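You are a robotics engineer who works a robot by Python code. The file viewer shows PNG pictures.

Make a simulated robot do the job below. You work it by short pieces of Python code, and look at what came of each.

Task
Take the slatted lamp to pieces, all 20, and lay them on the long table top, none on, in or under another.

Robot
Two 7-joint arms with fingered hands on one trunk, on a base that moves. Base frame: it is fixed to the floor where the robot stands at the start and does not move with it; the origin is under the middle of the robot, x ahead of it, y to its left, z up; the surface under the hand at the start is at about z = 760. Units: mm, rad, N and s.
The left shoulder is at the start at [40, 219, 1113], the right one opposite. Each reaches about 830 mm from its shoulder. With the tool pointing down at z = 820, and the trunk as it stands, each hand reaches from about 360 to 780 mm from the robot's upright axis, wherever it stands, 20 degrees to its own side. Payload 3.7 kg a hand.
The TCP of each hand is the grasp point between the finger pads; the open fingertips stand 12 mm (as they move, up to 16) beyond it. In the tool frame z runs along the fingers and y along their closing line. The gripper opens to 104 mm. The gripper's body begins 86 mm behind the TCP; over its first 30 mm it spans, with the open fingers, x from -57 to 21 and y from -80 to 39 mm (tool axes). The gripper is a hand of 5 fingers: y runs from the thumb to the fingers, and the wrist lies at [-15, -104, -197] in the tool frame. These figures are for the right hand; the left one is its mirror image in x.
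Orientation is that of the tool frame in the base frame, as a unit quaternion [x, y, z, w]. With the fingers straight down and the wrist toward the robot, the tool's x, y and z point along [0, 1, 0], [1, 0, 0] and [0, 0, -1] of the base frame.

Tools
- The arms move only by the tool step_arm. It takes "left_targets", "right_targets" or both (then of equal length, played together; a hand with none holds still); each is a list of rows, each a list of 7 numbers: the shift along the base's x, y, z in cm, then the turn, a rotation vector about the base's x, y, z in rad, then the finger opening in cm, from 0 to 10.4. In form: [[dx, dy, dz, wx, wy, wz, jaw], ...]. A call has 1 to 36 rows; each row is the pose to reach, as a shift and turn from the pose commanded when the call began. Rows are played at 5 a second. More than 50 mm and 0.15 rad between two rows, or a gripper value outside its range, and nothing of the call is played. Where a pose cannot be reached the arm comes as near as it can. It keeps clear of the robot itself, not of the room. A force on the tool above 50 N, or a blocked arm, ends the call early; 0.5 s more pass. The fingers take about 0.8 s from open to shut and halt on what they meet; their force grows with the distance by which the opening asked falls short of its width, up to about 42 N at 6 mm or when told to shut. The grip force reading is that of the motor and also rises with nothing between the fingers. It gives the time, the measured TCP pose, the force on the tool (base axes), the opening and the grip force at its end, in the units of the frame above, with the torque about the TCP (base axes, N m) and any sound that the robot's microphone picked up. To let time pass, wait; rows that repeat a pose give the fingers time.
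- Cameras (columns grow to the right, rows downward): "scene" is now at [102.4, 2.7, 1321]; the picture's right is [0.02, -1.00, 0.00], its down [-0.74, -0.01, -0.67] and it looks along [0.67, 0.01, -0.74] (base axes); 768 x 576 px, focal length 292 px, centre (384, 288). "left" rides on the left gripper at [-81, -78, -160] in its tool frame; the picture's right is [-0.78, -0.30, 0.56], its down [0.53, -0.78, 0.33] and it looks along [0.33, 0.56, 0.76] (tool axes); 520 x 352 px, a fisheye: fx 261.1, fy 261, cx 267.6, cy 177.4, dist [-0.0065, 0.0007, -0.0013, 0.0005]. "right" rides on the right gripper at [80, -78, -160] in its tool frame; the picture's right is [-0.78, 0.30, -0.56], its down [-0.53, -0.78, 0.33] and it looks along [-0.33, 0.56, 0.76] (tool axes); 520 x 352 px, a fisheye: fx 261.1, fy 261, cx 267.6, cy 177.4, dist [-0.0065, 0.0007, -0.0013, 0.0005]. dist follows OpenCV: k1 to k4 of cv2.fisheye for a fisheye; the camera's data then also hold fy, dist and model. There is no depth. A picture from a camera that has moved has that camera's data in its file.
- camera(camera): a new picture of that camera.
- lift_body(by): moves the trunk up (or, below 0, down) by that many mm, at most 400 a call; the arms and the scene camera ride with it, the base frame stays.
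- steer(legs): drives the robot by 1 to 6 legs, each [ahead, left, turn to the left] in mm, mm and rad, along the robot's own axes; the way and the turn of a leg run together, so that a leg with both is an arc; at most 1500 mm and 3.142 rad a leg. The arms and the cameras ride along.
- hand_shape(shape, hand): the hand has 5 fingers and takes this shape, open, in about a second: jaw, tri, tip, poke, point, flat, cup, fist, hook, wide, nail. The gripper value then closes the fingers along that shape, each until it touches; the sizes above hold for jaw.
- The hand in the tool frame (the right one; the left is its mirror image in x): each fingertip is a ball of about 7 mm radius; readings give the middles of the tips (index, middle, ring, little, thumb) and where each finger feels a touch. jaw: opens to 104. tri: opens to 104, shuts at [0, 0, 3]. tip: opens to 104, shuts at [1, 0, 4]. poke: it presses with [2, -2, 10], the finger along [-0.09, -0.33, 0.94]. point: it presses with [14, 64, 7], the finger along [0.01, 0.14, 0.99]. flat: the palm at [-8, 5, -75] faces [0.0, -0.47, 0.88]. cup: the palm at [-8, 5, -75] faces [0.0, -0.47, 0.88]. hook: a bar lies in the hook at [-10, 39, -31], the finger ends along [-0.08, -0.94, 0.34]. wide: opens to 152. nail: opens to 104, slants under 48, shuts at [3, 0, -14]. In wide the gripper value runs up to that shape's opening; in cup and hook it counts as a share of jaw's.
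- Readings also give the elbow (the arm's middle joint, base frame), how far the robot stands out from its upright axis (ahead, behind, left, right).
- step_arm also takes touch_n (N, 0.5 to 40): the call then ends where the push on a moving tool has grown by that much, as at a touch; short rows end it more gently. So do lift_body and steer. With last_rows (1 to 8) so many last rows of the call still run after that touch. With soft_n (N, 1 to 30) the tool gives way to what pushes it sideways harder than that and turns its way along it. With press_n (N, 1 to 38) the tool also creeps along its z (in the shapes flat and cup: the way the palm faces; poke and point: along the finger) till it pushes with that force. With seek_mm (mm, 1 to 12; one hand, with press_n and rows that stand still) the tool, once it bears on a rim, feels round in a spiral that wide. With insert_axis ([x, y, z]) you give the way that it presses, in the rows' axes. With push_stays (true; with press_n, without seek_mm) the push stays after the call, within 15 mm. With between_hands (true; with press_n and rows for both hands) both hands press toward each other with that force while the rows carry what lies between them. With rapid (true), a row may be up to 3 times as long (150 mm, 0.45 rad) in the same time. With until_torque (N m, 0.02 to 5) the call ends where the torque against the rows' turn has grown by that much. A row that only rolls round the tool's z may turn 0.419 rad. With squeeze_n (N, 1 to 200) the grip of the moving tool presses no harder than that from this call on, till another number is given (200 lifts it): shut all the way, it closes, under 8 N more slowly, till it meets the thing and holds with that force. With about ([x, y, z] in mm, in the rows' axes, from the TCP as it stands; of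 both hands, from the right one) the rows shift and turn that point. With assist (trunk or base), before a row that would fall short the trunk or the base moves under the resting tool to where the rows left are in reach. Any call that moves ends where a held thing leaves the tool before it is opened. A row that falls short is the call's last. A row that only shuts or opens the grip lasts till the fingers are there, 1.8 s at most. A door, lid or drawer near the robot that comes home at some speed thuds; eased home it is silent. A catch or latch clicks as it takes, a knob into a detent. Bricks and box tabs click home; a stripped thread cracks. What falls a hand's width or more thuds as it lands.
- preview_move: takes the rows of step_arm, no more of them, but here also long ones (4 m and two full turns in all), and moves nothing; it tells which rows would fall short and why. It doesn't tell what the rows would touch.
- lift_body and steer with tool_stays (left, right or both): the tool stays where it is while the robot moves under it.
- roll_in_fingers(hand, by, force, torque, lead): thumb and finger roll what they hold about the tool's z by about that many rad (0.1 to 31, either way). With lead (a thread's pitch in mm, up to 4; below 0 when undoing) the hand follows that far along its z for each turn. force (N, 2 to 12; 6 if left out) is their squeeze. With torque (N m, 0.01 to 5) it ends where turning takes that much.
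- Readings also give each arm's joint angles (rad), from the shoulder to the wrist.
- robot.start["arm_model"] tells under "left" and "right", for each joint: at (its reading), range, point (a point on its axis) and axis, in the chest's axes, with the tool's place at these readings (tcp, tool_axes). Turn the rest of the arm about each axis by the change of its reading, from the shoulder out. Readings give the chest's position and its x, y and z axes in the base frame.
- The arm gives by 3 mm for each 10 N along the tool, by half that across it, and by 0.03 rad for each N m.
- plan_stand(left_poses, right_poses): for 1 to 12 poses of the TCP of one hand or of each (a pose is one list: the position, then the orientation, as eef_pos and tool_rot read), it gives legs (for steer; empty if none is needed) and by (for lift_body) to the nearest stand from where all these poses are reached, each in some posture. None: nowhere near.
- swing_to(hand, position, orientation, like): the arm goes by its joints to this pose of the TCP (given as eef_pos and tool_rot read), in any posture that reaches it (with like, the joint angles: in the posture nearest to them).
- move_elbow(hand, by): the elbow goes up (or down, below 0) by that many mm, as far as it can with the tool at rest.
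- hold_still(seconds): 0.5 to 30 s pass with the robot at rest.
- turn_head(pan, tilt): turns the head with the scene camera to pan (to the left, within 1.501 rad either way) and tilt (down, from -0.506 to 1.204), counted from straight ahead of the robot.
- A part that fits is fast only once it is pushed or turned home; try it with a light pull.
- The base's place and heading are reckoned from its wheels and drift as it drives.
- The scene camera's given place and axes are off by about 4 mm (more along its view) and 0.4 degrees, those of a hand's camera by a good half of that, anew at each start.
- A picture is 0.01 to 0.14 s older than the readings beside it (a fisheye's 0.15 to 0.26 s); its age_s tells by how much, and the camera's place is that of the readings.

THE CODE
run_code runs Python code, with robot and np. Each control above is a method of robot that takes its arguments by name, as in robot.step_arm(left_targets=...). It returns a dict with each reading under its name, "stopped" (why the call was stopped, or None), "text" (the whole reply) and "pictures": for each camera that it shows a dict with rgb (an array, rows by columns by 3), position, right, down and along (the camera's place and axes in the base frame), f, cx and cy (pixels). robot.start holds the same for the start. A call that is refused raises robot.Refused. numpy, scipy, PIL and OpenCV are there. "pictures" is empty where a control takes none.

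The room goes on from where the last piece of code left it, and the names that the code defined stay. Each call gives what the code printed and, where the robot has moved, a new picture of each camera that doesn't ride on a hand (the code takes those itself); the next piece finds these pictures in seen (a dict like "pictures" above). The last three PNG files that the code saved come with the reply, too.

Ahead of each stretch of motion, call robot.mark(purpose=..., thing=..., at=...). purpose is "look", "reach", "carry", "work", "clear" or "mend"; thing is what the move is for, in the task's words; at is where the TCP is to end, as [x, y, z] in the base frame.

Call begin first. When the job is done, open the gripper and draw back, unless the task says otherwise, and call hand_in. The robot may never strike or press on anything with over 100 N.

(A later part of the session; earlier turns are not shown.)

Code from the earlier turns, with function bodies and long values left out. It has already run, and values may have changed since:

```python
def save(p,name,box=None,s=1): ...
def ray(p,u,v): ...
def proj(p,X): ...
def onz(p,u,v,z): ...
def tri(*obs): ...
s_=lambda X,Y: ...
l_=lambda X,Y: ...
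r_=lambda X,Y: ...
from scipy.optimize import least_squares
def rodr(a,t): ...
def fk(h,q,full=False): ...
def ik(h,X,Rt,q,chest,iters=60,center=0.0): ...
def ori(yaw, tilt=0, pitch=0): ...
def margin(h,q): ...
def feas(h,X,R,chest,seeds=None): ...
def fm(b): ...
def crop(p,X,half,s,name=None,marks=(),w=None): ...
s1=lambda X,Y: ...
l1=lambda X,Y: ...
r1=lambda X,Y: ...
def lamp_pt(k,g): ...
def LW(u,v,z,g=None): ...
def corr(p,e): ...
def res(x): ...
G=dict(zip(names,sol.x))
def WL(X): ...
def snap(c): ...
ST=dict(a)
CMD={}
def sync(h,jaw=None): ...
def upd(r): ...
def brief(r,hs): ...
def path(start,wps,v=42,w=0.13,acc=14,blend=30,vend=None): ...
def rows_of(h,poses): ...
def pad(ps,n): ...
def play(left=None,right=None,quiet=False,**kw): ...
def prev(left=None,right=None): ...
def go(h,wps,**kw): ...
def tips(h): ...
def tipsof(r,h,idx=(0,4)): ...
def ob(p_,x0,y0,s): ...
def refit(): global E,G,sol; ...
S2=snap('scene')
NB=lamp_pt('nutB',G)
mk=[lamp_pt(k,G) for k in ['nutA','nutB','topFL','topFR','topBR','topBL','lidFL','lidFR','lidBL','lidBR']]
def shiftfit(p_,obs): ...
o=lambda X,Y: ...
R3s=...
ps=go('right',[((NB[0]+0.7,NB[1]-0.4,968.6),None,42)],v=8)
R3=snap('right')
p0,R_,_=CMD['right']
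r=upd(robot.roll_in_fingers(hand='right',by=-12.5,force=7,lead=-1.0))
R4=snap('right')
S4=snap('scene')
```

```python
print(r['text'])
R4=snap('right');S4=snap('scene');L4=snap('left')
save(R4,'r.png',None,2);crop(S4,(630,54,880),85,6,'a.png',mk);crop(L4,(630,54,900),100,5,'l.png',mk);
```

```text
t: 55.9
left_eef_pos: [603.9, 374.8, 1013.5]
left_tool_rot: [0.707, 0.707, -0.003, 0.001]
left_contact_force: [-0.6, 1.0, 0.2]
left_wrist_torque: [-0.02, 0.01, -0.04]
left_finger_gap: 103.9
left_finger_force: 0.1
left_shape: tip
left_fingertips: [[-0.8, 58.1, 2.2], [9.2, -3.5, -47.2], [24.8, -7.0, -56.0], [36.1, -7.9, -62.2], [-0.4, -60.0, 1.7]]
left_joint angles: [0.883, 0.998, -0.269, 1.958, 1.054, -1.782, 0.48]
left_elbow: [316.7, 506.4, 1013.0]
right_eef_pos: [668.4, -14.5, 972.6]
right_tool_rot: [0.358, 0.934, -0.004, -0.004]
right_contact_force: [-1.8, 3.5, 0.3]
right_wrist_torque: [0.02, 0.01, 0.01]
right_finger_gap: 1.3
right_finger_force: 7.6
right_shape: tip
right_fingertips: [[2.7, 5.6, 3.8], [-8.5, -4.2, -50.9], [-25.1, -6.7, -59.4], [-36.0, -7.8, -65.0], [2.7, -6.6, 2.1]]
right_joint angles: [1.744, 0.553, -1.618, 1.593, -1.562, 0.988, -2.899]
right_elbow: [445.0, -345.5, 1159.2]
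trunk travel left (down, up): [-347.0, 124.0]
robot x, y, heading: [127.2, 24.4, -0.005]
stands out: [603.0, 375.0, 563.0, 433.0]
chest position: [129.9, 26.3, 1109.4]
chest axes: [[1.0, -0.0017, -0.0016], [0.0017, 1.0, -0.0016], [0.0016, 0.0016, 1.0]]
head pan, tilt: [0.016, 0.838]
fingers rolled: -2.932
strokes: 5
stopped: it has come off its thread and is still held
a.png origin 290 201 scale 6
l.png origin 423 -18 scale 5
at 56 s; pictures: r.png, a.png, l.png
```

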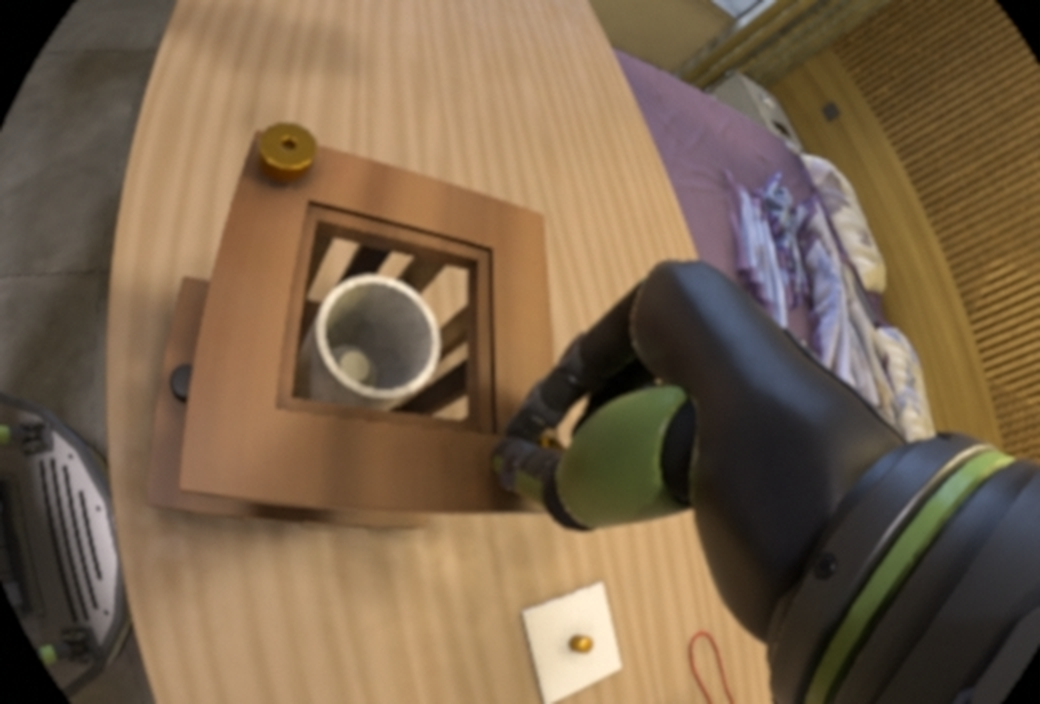

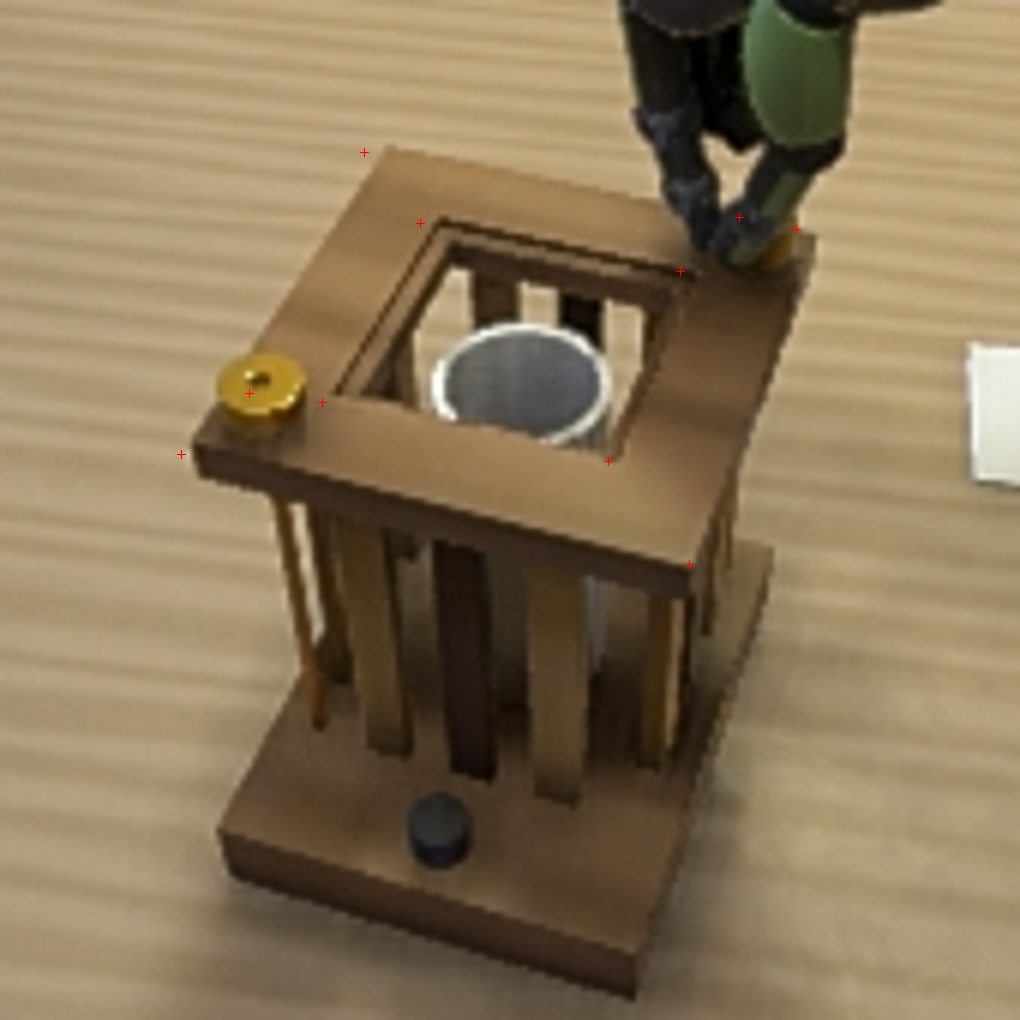

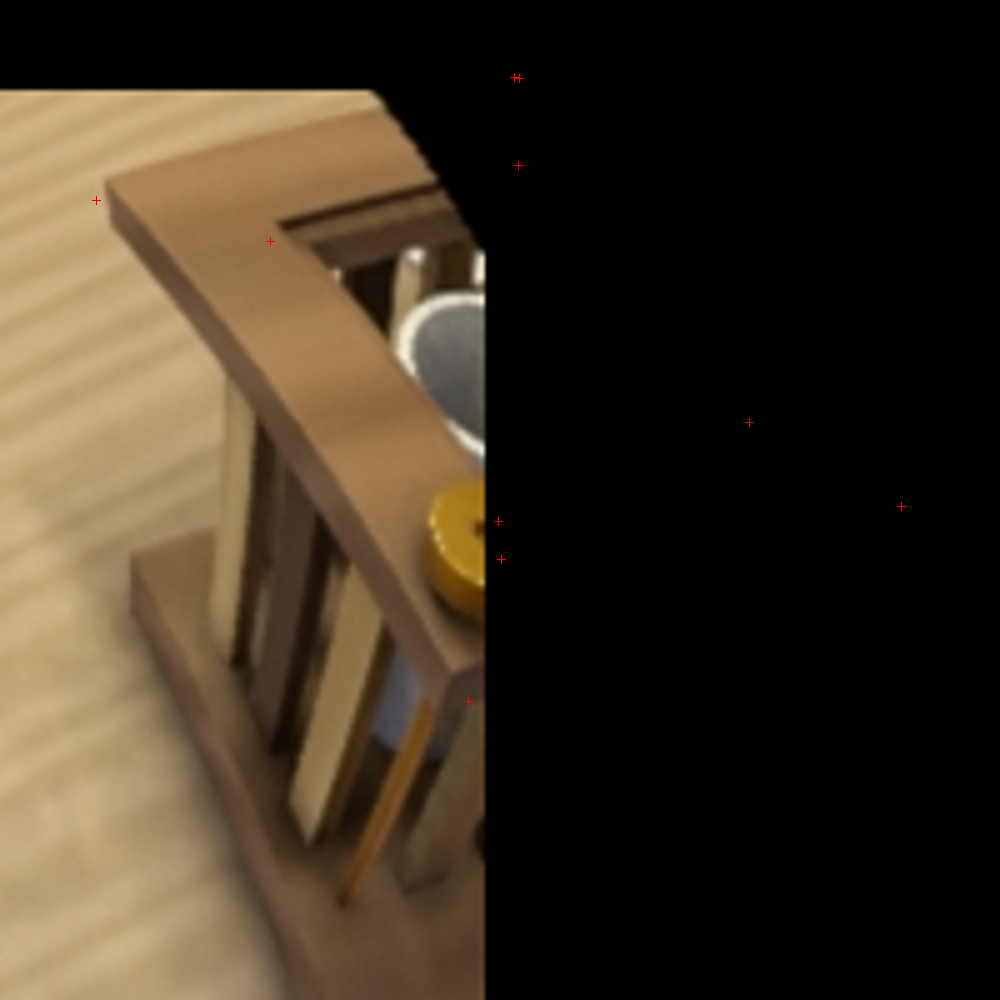

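```python
def posefit(obs,setg=True):
    global G
    def f(x):
        g=dict(G);g['cx'],g['cy'],g['yaw']=x
        return np.concatenate([proj(p_,lamp_pt(k,g) if isinstance(k,str) else LW(*k,g=g))-np.array([u,v]) for k,p_,u,v in obs])
    s=least_squares(f,[G['cx'],G['cy'],G['yaw']],loss='soft_l1');print('pose',s.x.round(1),'res',s.fun.round(1))
    if setg: G=dict(G);G['cx'],G['cy'],G['yaw']=s.x
def oc(p_,x0,y0,s): return lambda X,Y:(p_,x0+X/s,y0+Y/s)
G0=dict(G)
o=oc(S4,290,201,6);os_=[('topFL',)+o(192,441),('topFR',)+o(690,568),('topBR',)+o(815,236),('topBL',)+o(388,146),('nutA',)+o(260,380),('baseFL',)+o(217,828),('baseFR',)+o(639,958),('baseBR',)+o(775,548),('lidBL',)+o(440,217),('lidFL',)+o(331,394)]
o=oc(R4,0,0,2);or_=[('topFL',)+o(256,131),('topFR',)+o(181,490),('topBL',)+o(543,213),('nutA',)+o(289,144),('lidFL',)+o(309,201),('lidBL',)+o(493,248),('lidFR',)+o(277,406),('baseFL',)+o(183,278),('baseFR',)+o(149,505)]
o=oc(L4,423,-18,5);ol_=[('topFL',)+o(452,672),('topBL',)+o(106,182),('lidBL',)+o(277,222),('baseBL',)+o(130,560),('rodAb',)+o(343,905)]
for ob_ in (os_,or_,ol_):posefit(ob_,False)
posefit(os_+or_+ol_)
print(lamp_pt('nutB',G),lamp_pt('nutA',G))
```

```text
pose [639.8  49.5 -17.4] res [-0.2 -0.   0.  -0.3  0.1 -0.3  0.1 -0.  -0.   0.3  0.2  0.3 -0.5 -0.3
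 -0.3  0.7  0.1  0.2  0.4 -0.1]
pose [641.4  50.4 -17.2] res [ 0.  -1.2 -0.  -0.1  0.5  0.1 -0.2 -0.2  0.  -0.6  0.  -0.1  0.3  1.2
 -0.1 -0.1 -0.5  0.5]
pose [640.2  49.4 -17.5] res [ 0.1 -0.1 -0.1 -0.5 -0.3  0.3  0.3  0.1  0.1  0.3]
pose [641.   50.  -17.3] res [-0.3 -0.5 -0.2 -0.9 -0.2 -0.8 -0.1 -0.3 -0.2 -0.1  0.2 -0.2 -0.6 -0.9
 -0.6  0.2 -0.2 -0.2  0.3 -0.5 -0.2 -0.9 -0.6  0.5  0.4  0.5 -0.5  0.1
 -0.3 -0.3 -0.2  0.3 -0.2  1.8 -0.3  0.1 -0.8  0.8 -0.6 -0.4 -0.9 -0.5
 -1.1  0.2 -0.3  0.1 -0.4  0.2]
[680.43882427 -25.16718724 968.14423326] [601.58077606 125.09076734 968.14423326]
at 56 s; pictures: none, as the robot has not moved
```

```python
NB=lamp_pt('nutB',G)
robot.mark(purpose='mend',thing='brass nut, far right',at=[NB[0],NB[1],969])
r=upd(robot.hand_shape(shape='tri',hand='right'));print(r['right_fingertips'],r['right_eef_pos']);sync('right',104)
chest=np.array(ST['chest position'])
q=np.array(ST['right_joint angles'])
for yaw in range(45,-100,-15):
    q,e,an,pp=ik('right',(NB[0],NB[1],969),ori(yaw),q,chest,center=0.1);print(yaw,q.round(2),round(e,1),round(an,3),pp[3].round())
ps=go('right',[((NB[0],NB[1],971),ori(20),70),((NB[0],NB[1],969),ori(-55),44)])
prev(right=ps)
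```

```text
[[6.7, 49.9, 6.1], [-8.9, 53.8, 4.3], [-25.6, -7.9, -56.1], [-35.9, -8.1, -64.0], [-0.1, -55.0, 3.1]] [668.6, -16.7, 973.0]
45 [ 1.69  0.56 -1.57  1.57 -1.63  1.01 -2.87] 0.0 0.0 [ 445. -347. 1144.]
30 [ 1.75  0.54 -1.64  1.64 -1.8   1.06 -2.47] 0.0 0.0 [ 446. -342. 1158.]
15 [ 1.79  0.5  -1.69  1.68 -1.92  1.16 -2.11] 0.0 0.0 [ 450. -328. 1172.]
0 [ 1.84  0.42 -1.75  1.67 -1.96  1.29 -1.81] 0.0 0.0 [ 456. -307. 1186.]
-15 [ 1.89  0.33 -1.81  1.62 -1.93  1.41 -1.55] 0.0 0.0 [ 461. -280. 1201.]
-30 [ 1.92  0.24 -1.87  1.53 -1.85  1.52 -1.33] 0.0 0.0 [ 464. -250. 1213.]
-45 [ 1.94  0.14 -1.92  1.41 -1.75  1.62 -1.14] 0.0 0.0 [ 466. -220. 1219.]
-60 [ 1.94  0.04 -1.95  1.26 -1.64  1.73 -0.98] 0.0 0.0 [ 467. -190. 1218.]
-75 [ 1.91 -0.04 -1.98  1.08 -1.54  1.83 -0.85] 0.0 0.0 [ 469. -163. 1209.]
-90 [ 1.86 -0.12 -1.98  0.87 -1.47  1.95 -0.73] 0.0 0.0 [ 470. -138. 1193.]
preview 16 rows: every row is in reach
right fingertips at the last pose, as now bent (base frame): [[721.0, -66.0, 966.0], [708.0, -78.0, 965.0], [657.0, -33.0, 1025.0], [647.0, -38.0, 1032.0], [647.0, 24.0, 967.0]]
at 57 s; pictures: scene
```

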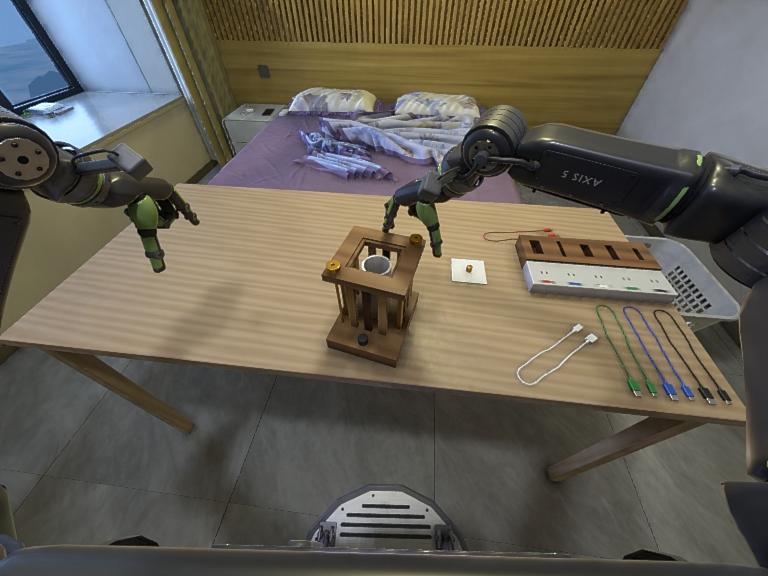

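```python
R5=snap('right');S5=snap('scene')
mk=[lamp_pt(k,G) for k in ['nutA','nutB','topFL','topFR','topBR','topBL','lidFL','lidFR','lidBL','lidBR']]
crop(R5,NB,60,8,'r.png',mk);crop(S5,(640,50,960),55,9,'a.png',mk);
```

```text
r.png origin 215 172 scale 8
a.png origin 321 198 scale 9
at 59 s; pictures: r.png, a.png
```

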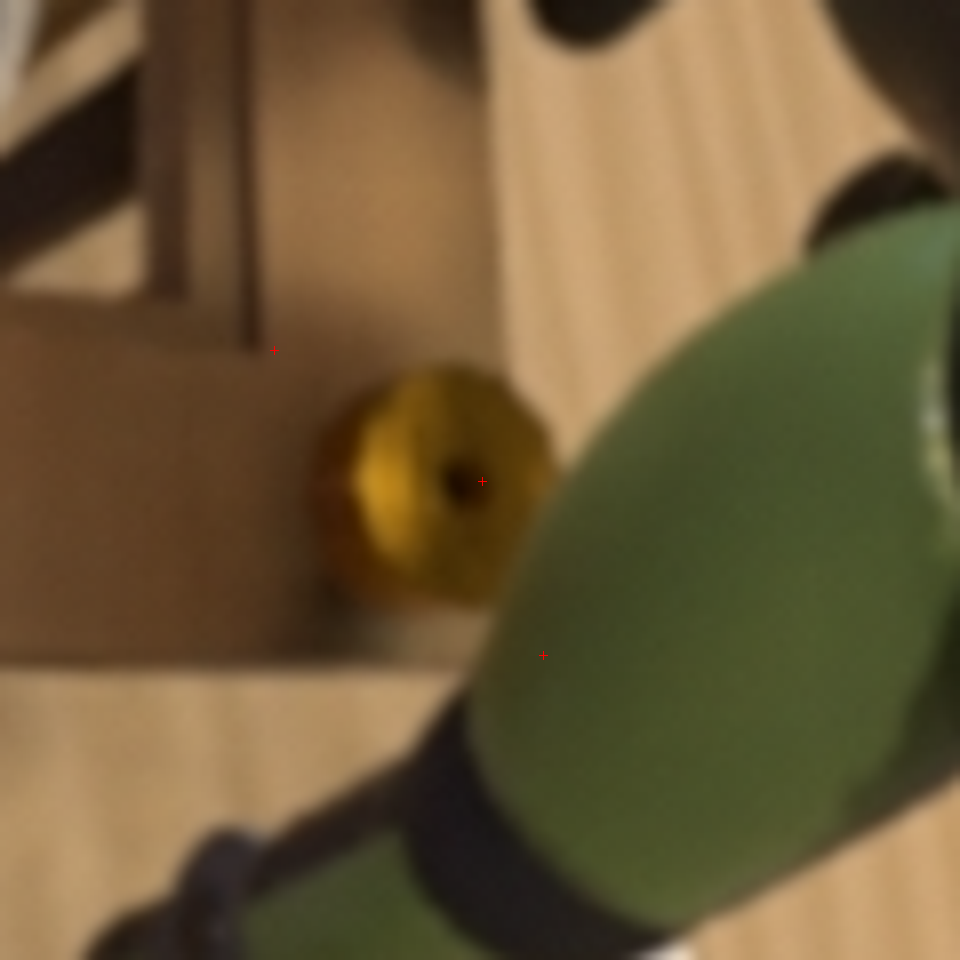

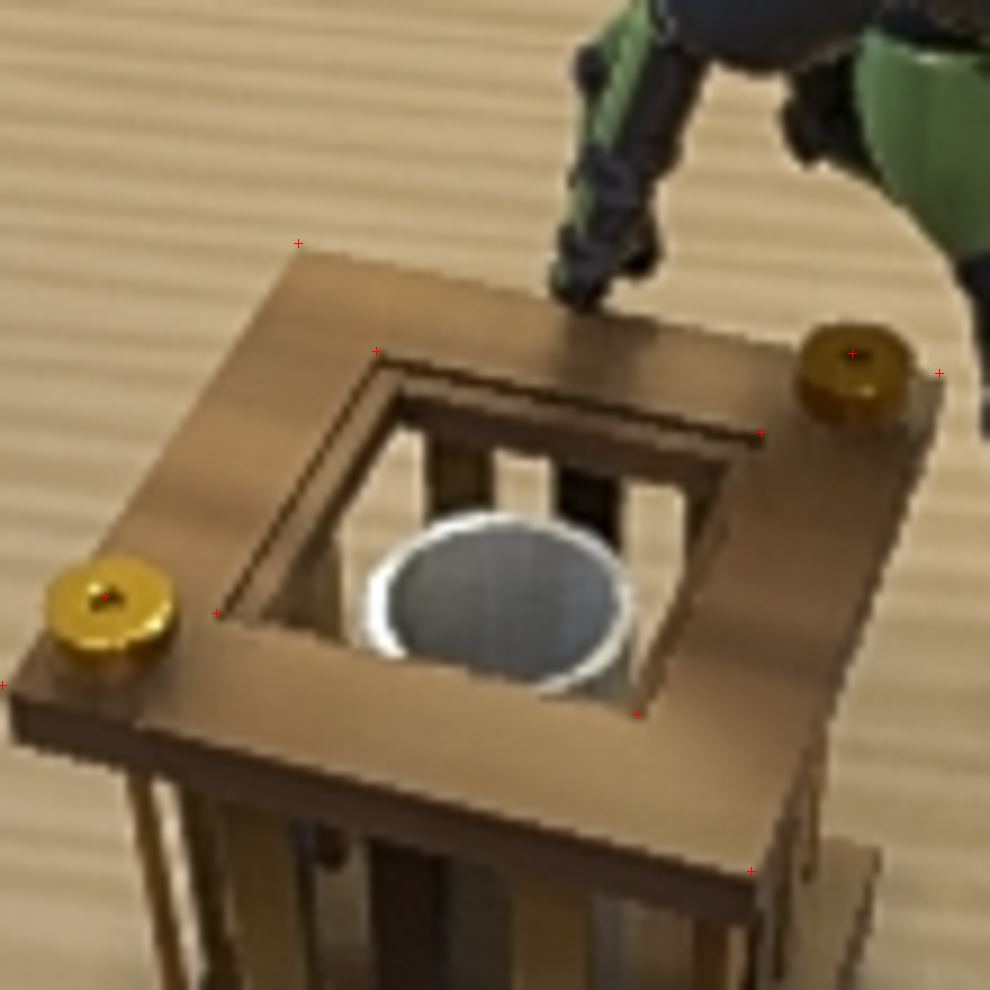

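```python
print(onz(R5,215+463/8,172+484/8,968.3))
NB=np.array([679.4,-25.2,968.3])
ps=go('right',[((NB[0],NB[1],971),ori(20),70),((NB[0],NB[1],968.6),ori(-60),44)])
r=play(right=ps+[ps[-1]]*2)
print(r['right_fingertips'])
R6=snap('right')
crop(R6,NB,60,8,'r.png',[NB]+tipsof(r,'right',(0,1,4)));
```

```text
[677.87914584 -24.7624489  968.3       ]
t 65.3 stopped None
  right pos [679.2, -24.4, 969.9] err [-0.2  0.8  1.3] aerr [-0.3  0.1  0. ] F [0.9, 0.4, 0.4] T [-0.01, 0.03, -0.01] gap 43.2 gf 0.0
   tips [9.0, 28.9, 4.0] [-0.8, -29.2, 3.3] q [1.826, 0.084, -1.763, 1.276, -1.812, 1.864, -0.998] elbow [475.3, -204.1, 1186.9]
  > left_mean force: [-0.43, -0.31, 0.12]
  > right_mean force: [0.23, -0.14, -0.12]
  > right joints allow a turn about the tool's z of: [0.873, -1.92]
[[9.0, 28.9, 4.0], [-8.5, 29.2, 4.2], [-25.1, -6.8, -55.7], [-37.1, -8.2, -60.9], [-0.8, -29.2, 3.3]]
r.png origin 202 163 scale 8
at 65 s; pictures: scene, r.png
```

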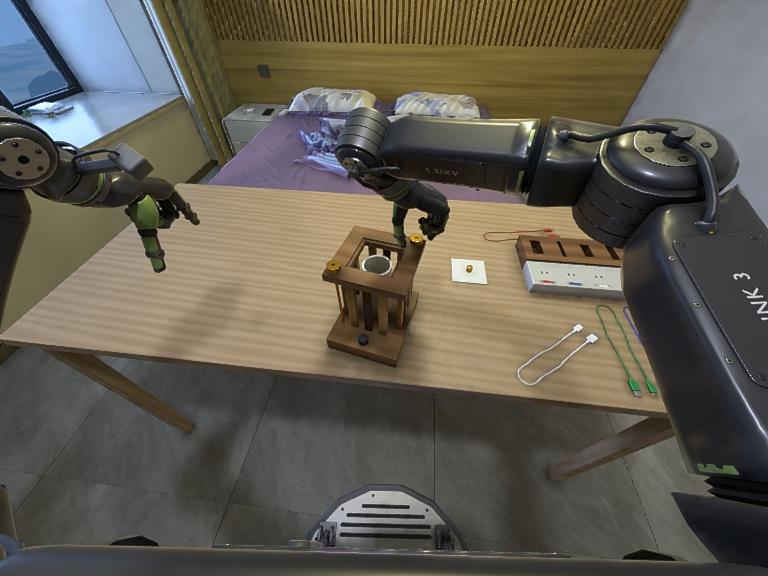

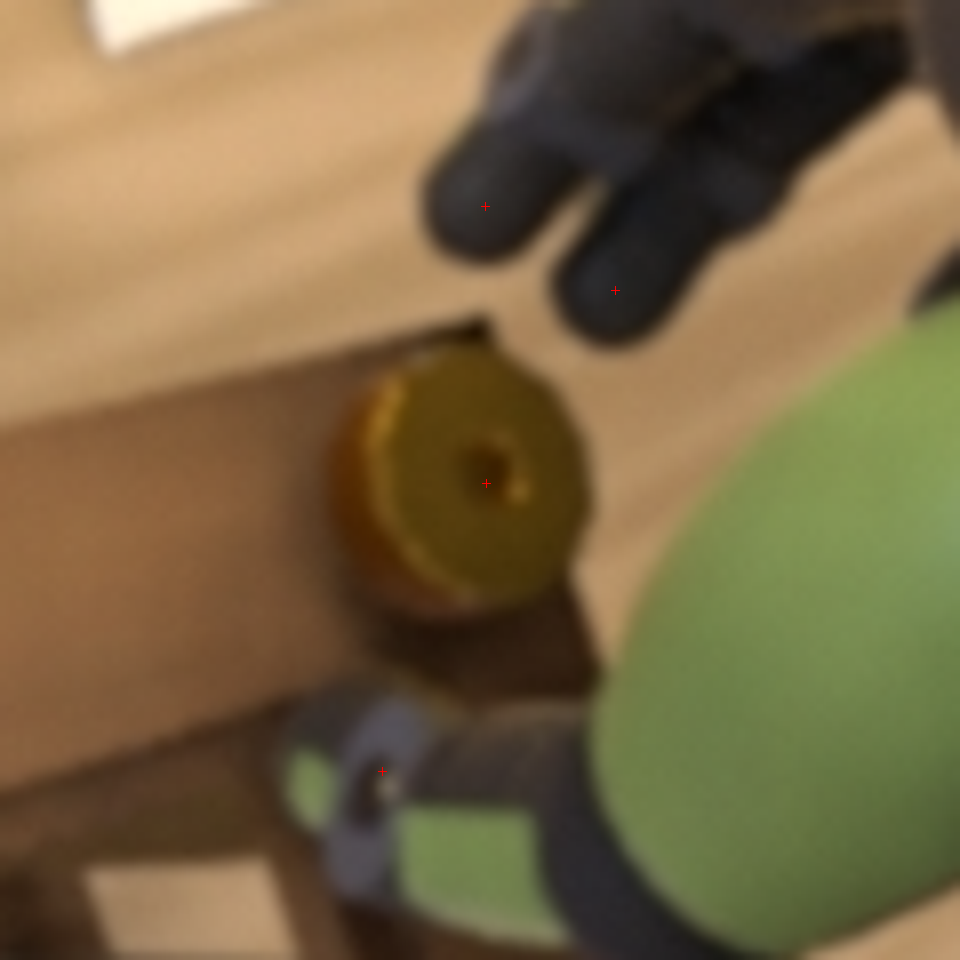

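```python
sync('right',44)
NB=onz(R6,202+482/8,163+474/8,968.3);print(NB)
NB=np.array([679.5,-25.6,968.3])
robot.mark(purpose='work',thing='brass nut, far right',at=[NB[0],NB[1],969])
def nutpose(c,yaw,z,jaw,dy=0.8):
    R=ori(yaw);return (np.array([c[0],c[1],z])-R[:,1]*dy,R,jaw)
r=play(right=[nutpose(NB,-60,968.3,32),nutpose(NB,-60,968.3,0)],squeeze_n=16)
print(r['right_fingertips'])
r=play(right=[nutpose(NB,y,968.3,0) for y in (-56,-50,-43,-36,-30)],until_torque=0.3)
print(r['right_fingertips'])
R7=snap('right');S7=snap('scene')
crop(R7,NB,60,8,'r.png',[NB]+mk);crop(S7,(640,50,960),55,9,'a.png',mk);
```

```text
[680.42380667 -25.40027671 968.3       ]
t 67.1 stopped None
  right pos [682.0, -25.4, 967.5] err [ 2.9 -0.5 -0.8] aerr [-0.3  0.1  0.1] F [0.2, 0.7, 0.7] T [0.02, -0.02, 0.01] gap 16.4 gf 16.1
   tips [9.3, 13.9, 4.0] [0.0, -18.0, 2.7] q [1.822, 0.087, -1.765, 1.281, -1.815, 1.861, -0.998] elbow [476.6, -203.7, 1185.4]
  > right_touch: [[6.1, 9.4, 4.8], [-7.5, 10.3, 4.9], -, -, [-0.8, -13.2, 2.4]]
  > right joints allow a turn about the tool's z of: [0.873, -1.92]
[[9.3, 13.9, 4.0], [-9.8, 13.7, 3.8], [-23.6, -7.1, -60.9], [-35.1, -7.6, -66.2], [0.0, -18.0, 2.7]]
t 68.6 stopped None
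  right pos [679.1, -26.4, 966.8] err [ 0.3 -1.2 -1.5] aerr [-0.2  0.1 -0.2] F [-2.0, -5.5, -0.9] T [-0.05, -0.01, -0.17] gap 17.0 gf 15.9
   tips [9.1, 16.6, 4.2] [5.1, -16.3, 3.5] q [1.85, 0.258, -1.766, 1.546, -1.927, 1.604, -1.347] elbow [468.4, -256.7, 1190.3]
  > right_touch: [[6.1, 12.9, 4.1], [-6.8, 10.0, 2.8], -, -, [3.7, -11.8, 2.5]]
  > right joints allow a turn about the tool's z of: [1.396, -1.396]
[[9.1, 16.6, 4.2], [-10.3, 11.6, 2.4], [-25.6, -4.3, -66.4], [-37.8, -6.8, -71.6], [5.1, -16.3, 3.5]]
r.png origin 202 161 scale 8
a.png origin 321 198 scale 9
at 69 s; pictures: scene, r.png, a.png
```

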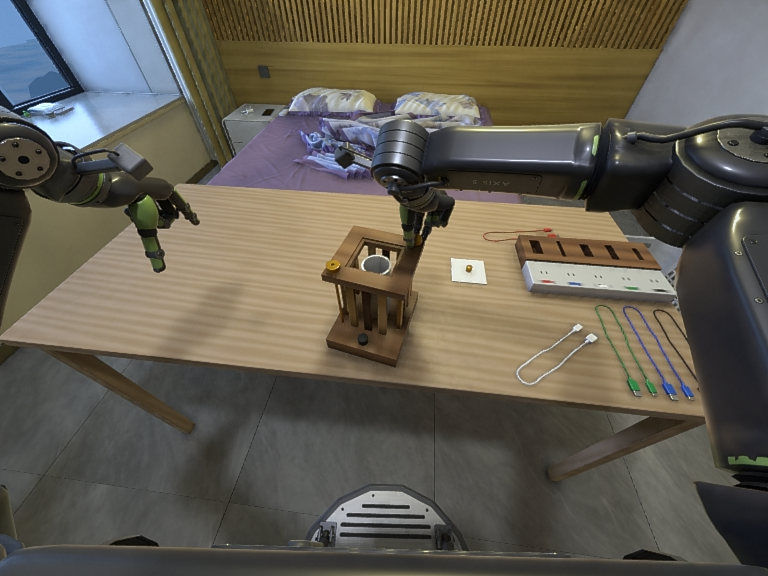

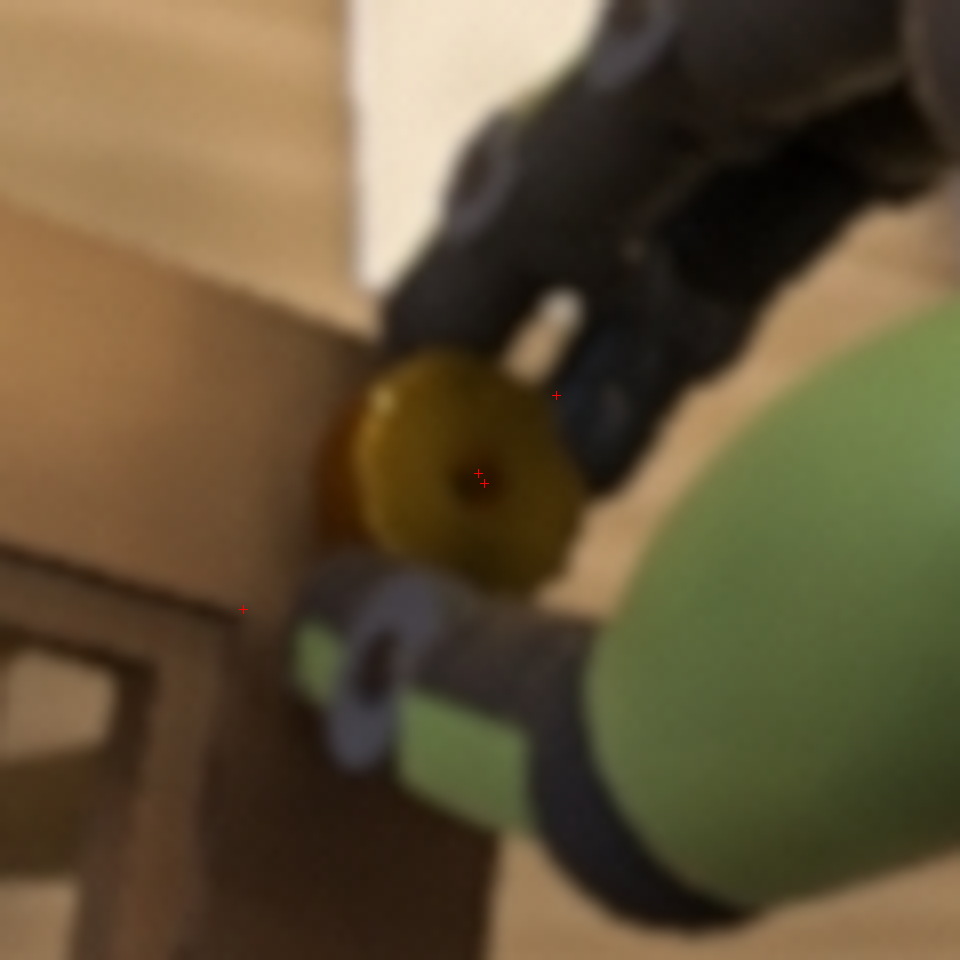

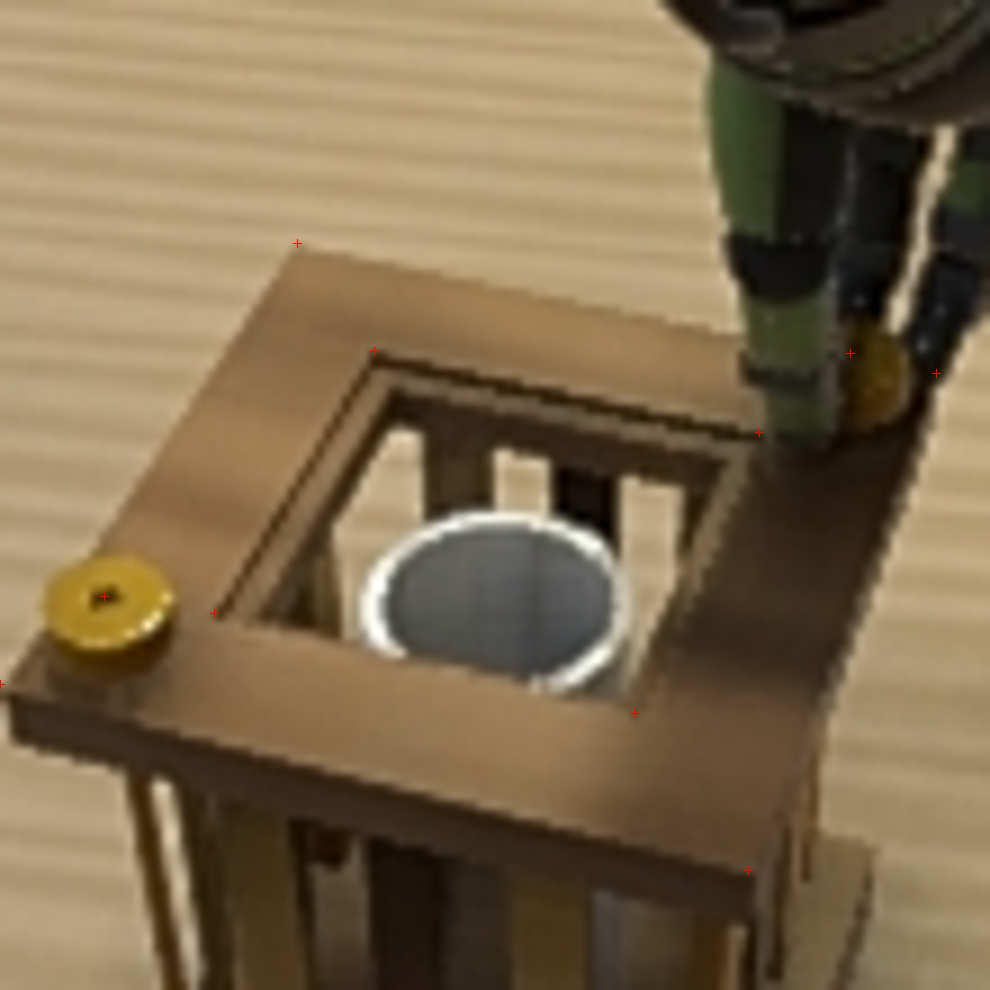

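```python
NA=lamp_pt('nutA',G)+[-0.7,-0.4,0];print(NA)
robot.mark(purpose='reach',thing='brass nut, near left (steadies the lamp)',at=[NA[0],NA[1],968.5])
r=upd(robot.hand_shape(shape='tri',hand='left'));sync('left',104)
ps=go('left',[((NA[0],NA[1]+30,1012),ori(-70),48),((NA[0],NA[1],1000),ori(-75),46),((NA[0],NA[1],984),ori(-75),46)])
prev(left=ps)
r=play(left=ps+[ps[-1]]*2)
L8=snap('left');print(r['left_fingertips'])
crop(L8,NA,100,5,'l.png',[NA]+mk+tipsof(r,'left',(0,1,4)));
```

```text
[600.88077606 124.69076734 968.14423326]
preview 13 rows: every row is in reach
left fingertips at the last pose, as now bent (base frame): [[607.0, 66.0, 982.0], [622.0, 75.0, 982.0], [622.0, 138.0, 1042.0], [632.0, 142.0, 1048.0], [584.0, 182.0, 984.0]]
t 73.4 stopped None
  left pos [599.0, 125.0, 986.4] err [-1.9  0.3  2.4] aerr [0.1 0.  0.5] F [0.7, 0.2, 0.2] T [-0.02, 0.02, -0.01] gap 44.2 gf 0.1
   tips [-8.2, 30.5, 3.8] [-0.4, -30.7, 3.2] q [1.089, 0.515, -0.6, 1.756, 1.426, -1.695, -0.316] elbow [424.9, 389.3, 996.5]
  > left_mean force: [-0.19, 0.12, -0.03]
  > right_mean force: [-1.36, -1.79, -0.19]
  > right_touch: [[6.0, 11.2, 4.1], [-7.1, 10.0, 2.8], -, -, [-1.0, -12.1, 2.5]]
  > left joints allow a turn about the tool's z of: [2.443, -2.094]
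[[-8.2, 30.5, 3.8], [8.9, 29.2, 3.3], [24.9, -7.2, -54.6], [36.1, -7.9, -62.2], [-0.4, -30.7, 3.2]]
l.png origin 182 132 scale 5
at 73 s; pictures: scene, l.png
```

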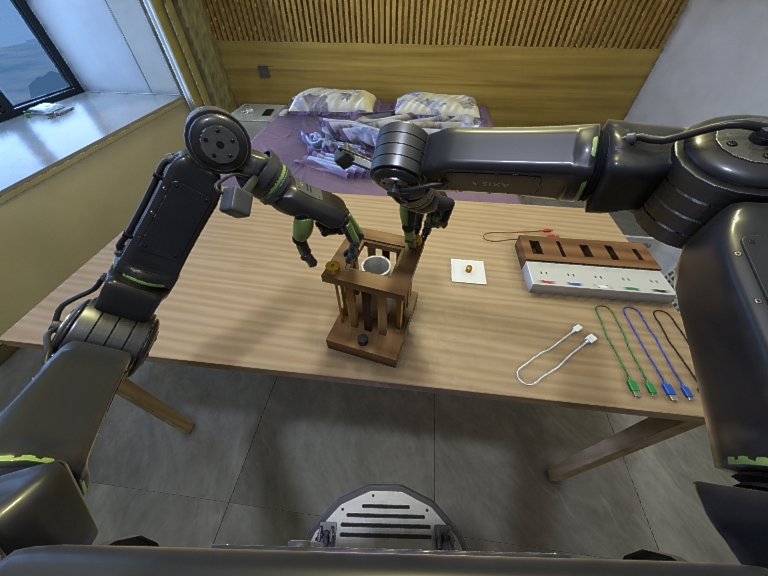

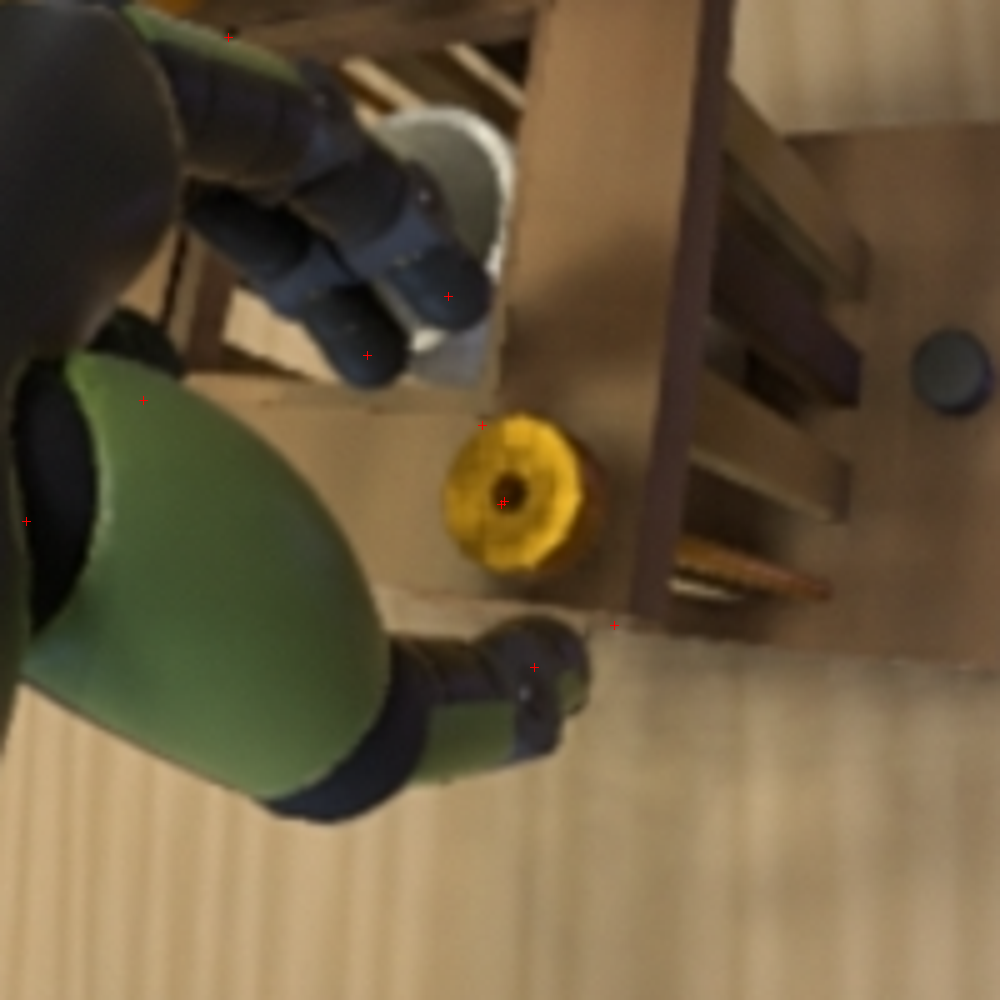

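```python
X=onz(L8,182+512/5,132+494/5,968.0);print(X)
NA=np.array([*(0.7*X[:2]+0.3*NA[:2]),968.3])
sync('left',46)
ps=go('left',[nutpose(NA,-75,968.3,42,dy=0)],v=8)
r=play(left=ps,touch_n=4)
if not r['stopped']:
    r=play(left=[nutpose(NA,-75,968.3,30,dy=0),nutpose(NA,-75,968.3,0,dy=0)],squeeze_n=20)
    print(r['left_fingertips'],r['right_fingertips'],r['right_wrist_torque'],r['right_contact_force'],r['right_eef_pos'])
```

```text
[599.4715335  123.73657228 968.        ]
t 74.7 stopped None
  left pos [600.8, 124.6, 966.8] err [ 0.9  0.6 -1.5] aerr [ 0.2 -0.1 -0.2] F [0.8, 0.7, -0.3] T [0.01, 0.03, 0.01] gap 43.0 gf 0.1
   tips [-8.6, 28.5, 4.3] [0.2, -28.8, 2.9] q [1.051, 0.52, -0.613, 1.759, 1.408, -1.667, -0.346] elbow [420.5, 392.6, 983.3]
  > right_touch: [[6.5, 11.9, 4.7], [-5.8, 10.0, 3.2], -, -, [-1.2, -11.7, 3.1]]
  > left joints allow a turn about the tool's z of: [2.443, -2.094]
t 76.2 stopped None
  left pos [599.1, 123.4, 966.8] err [-0.8 -0.6 -1.5] aerr [ 0.  -0.2 -0.2] F [-0.3, -1.3, 0.3] T [0.01, -0.02, 0.02] gap 22.5 gf 17.8
   tips [-9.1, 15.0, 4.3] [0.2, -21.9, 2.9] q [1.051, 0.518, -0.611, 1.759, 1.408, -1.665, -0.344] elbow [422.2, 388.5, 985.5]
  > left_mean force: [0.14, 0.14, 0.3]
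  > left_touch: [[-6.1, 9.3, 3.6], -, -, -, -]
  > right_mean force: [-1.57, -2.14, 0.04]
  > right_touch: [[6.4, 12.2, 3.9], [-5.6, 10.3, 3.8], -, -, [-1.0, -12.5, 2.8]]
  > left joints allow a turn about the tool's z of: [2.443, -2.094]
[[-9.1, 15.0, 4.3], [8.9, 18.2, 3.5], [25.5, -7.6, -55.7], [36.1, -7.9, -62.2], [0.2, -21.9, 2.9]] [[8.6, 15.1, 4.6], [-8.4, 12.9, 2.8], [-25.6, -4.3, -66.4], [-37.8, -6.8, -71.6], [0.2, -16.6, 2.6]] [0.01, 0.03, -0.25] [-0.3, -1.5, -0.6] [679.0, -26.0, 966.7]
at 76 s; pictures: scene
```

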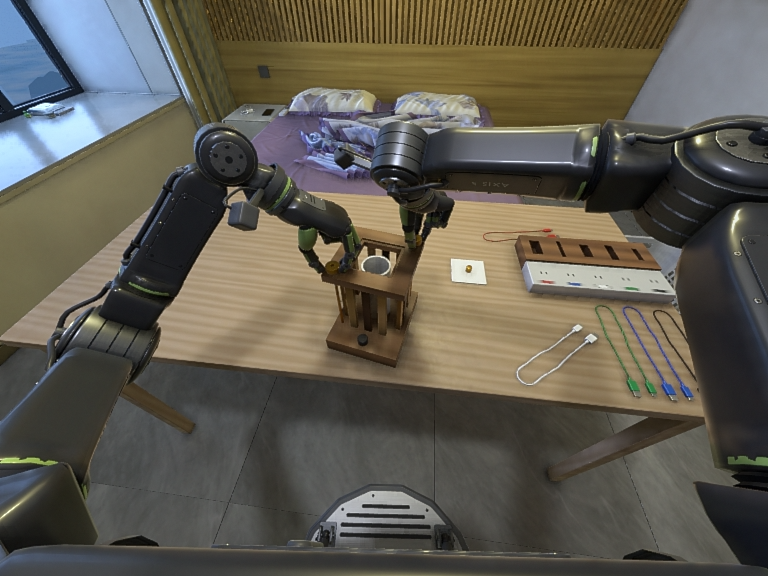

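```python
robot.mark(purpose='work',thing='brass nut, far right',at=[NB[0],NB[1],969])
r=play(right=[nutpose(NB,y,968.3,0) for y in (-30,-29,-26,-22,-18,-14)],squeeze_n=35,until_torque=0.35)
print(r['right_fingertips'],r['left_fingertips'],r['left_contact_force'],r['left_wrist_torque'],r['left_finger_gap'])
R7=snap('right');S7=snap('scene')
crop(R7,NB,60,8,'r.png',[NB]+mk);crop(S7,(640,50,900),80,6,'a.png',mk);
```

```text
t 77.8 stopped None
  right pos [681.2, -25.9, 966.2] err [ 2.5 -0.5 -2.1] aerr [ 0.1 -0.3 -0.5] F [-2.0, -0.7, 0.7] T [0.04, -0.03, -0.34] gap 12.3 gf 34.9
   tips [10.0, 14.7, 3.8] [3.0, -15.1, 2.3] q [1.847, 0.353, -1.758, 1.646, -1.976, 1.445, -1.555] elbow [463.6, -285.6, 1190.9]
  > left_touch: [[-5.3, 11.0, 3.2], [6.6, 11.0, 2.6], -, -, [-0.1, -13.5, 2.1]]
  > right_touch: [[7.8, 10.6, 4.1], [-8.3, 7.9, 2.6], -, -, [2.1, -12.1, 2.8]]
  > right joints allow a turn about the tool's z of: [1.571, -1.047]
[[10.0, 14.7, 3.8], [-13.4, 8.7, 2.4], [-25.6, -4.3, -66.4], [-37.8, -6.8, -71.6], [3.0, -15.1, 2.3]] [[-8.8, 13.5, 4.4], [10.3, 15.2, 3.2], [25.2, -6.6, -65.4], [37.8, -6.0, -70.0], [0.3, -18.4, 1.9]] [-2.0, -0.1, -0.5] [-0.01, 0.02, -0.09] 17.9
r.png origin 203 162 scale 8
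a.png origin 296 196 scale 6
at 78 s; pictures: scene, r.png, a.png
```

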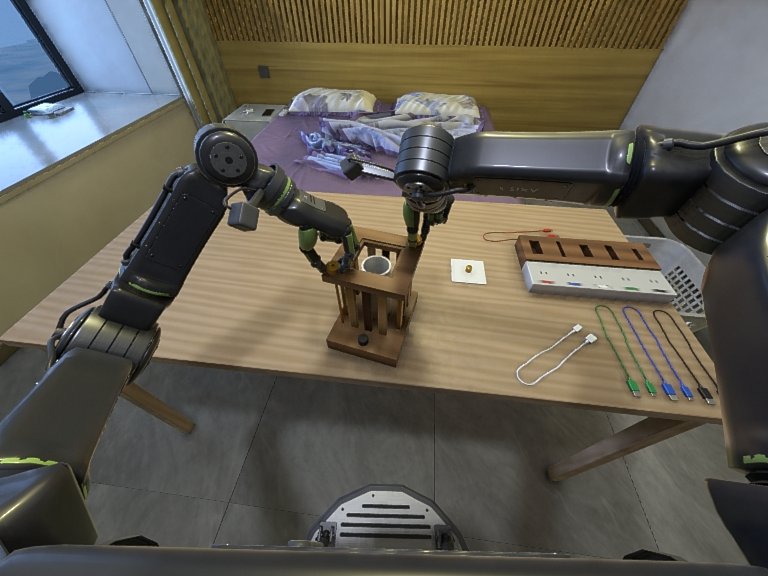

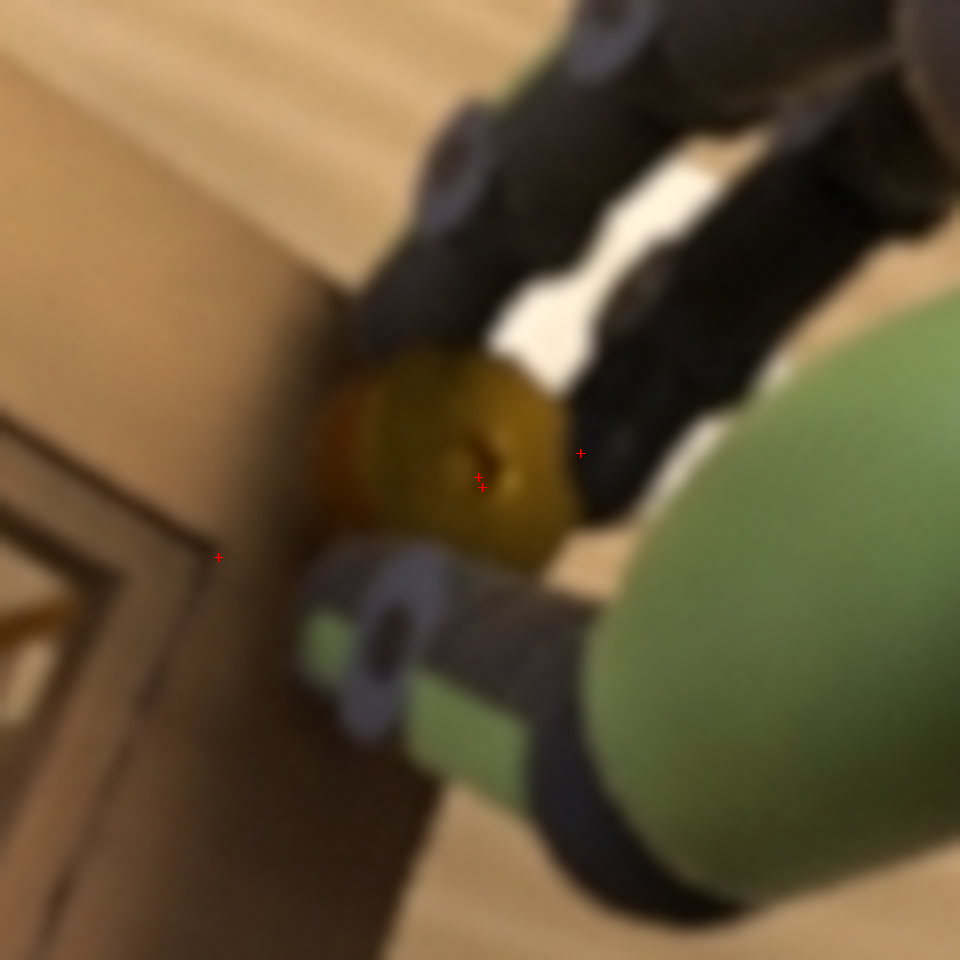

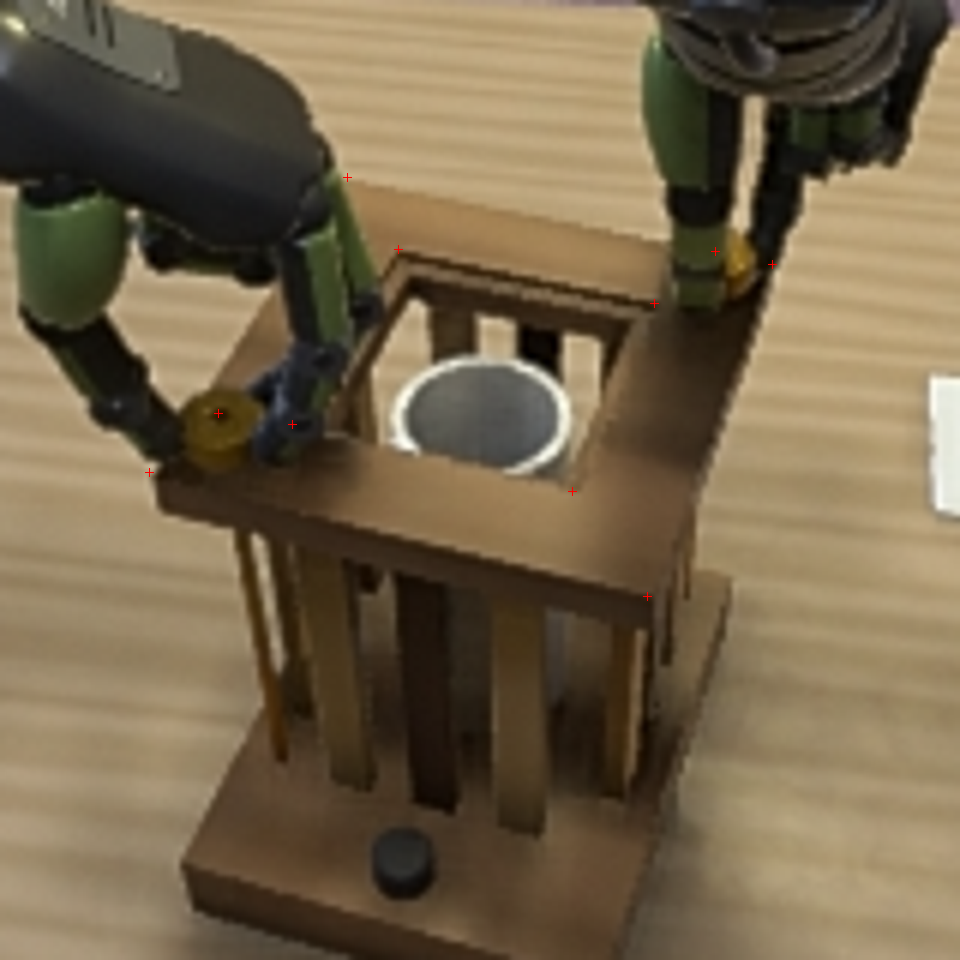

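```python
r=play(right=[nutpose(NB,y,968.5,0) for y in (-10,-4,2,8,12)],until_torque=0.3)
print(r['right_fingertips'],r['left_contact_force'],r['left_wrist_torque'],r['left_finger_gap'])
R8=snap('right')
crop(R7,NB,35,14,'a.png');crop(R8,NB,35,14,'r.png');
```

```text
t 79.3 stopped stopped in row 5 (right hand): the held thing left the tool; the commanded pose is now the measured one
  right pos [684.3, -26.4, 970.5] err [ 5.6 -0.6  2. ] aerr [ 0.2 -0.6 -8.4] F [2.7, 1.9, -0.7] T [0.0, 0.0, 0.01] gap 1.5 gf 35.4
   tips [6.3, -6.3, -2.5] [-9.3, 17.3, -12.3] q [1.831, 0.45, -1.731, 1.686, -1.969, 1.255, -1.869] elbow [452.6, -313.7, 1179.8]
  > left_touch: [[-8.8, 9.9, 3.7], [9.3, 11.3, 4.6], -, -, [-0.6, -9.4, 2.6]]
  > right_touch: [[3.3, -6.0, 4.5], -, -, -, -]
  > right joints allow a turn about the tool's z of: [1.92, -0.698]
  > stopped in row 5 (right hand): the held thing left the tool; the commanded pose is now the measured one
[[6.3, -6.3, -2.5], [-8.2, 4.5, 0.8], [-25.6, -4.3, -66.4], [-37.8, -6.8, -71.6], [-9.3, 17.3, -12.3]] [-0.5, 0.0, -0.4] [-0.02, -0.03, 0.04] 12.1
a.png origin 228 187 scale 14
r.png origin 222 194 scale 14
at 79 s; pictures: scene, a.png, r.png
```

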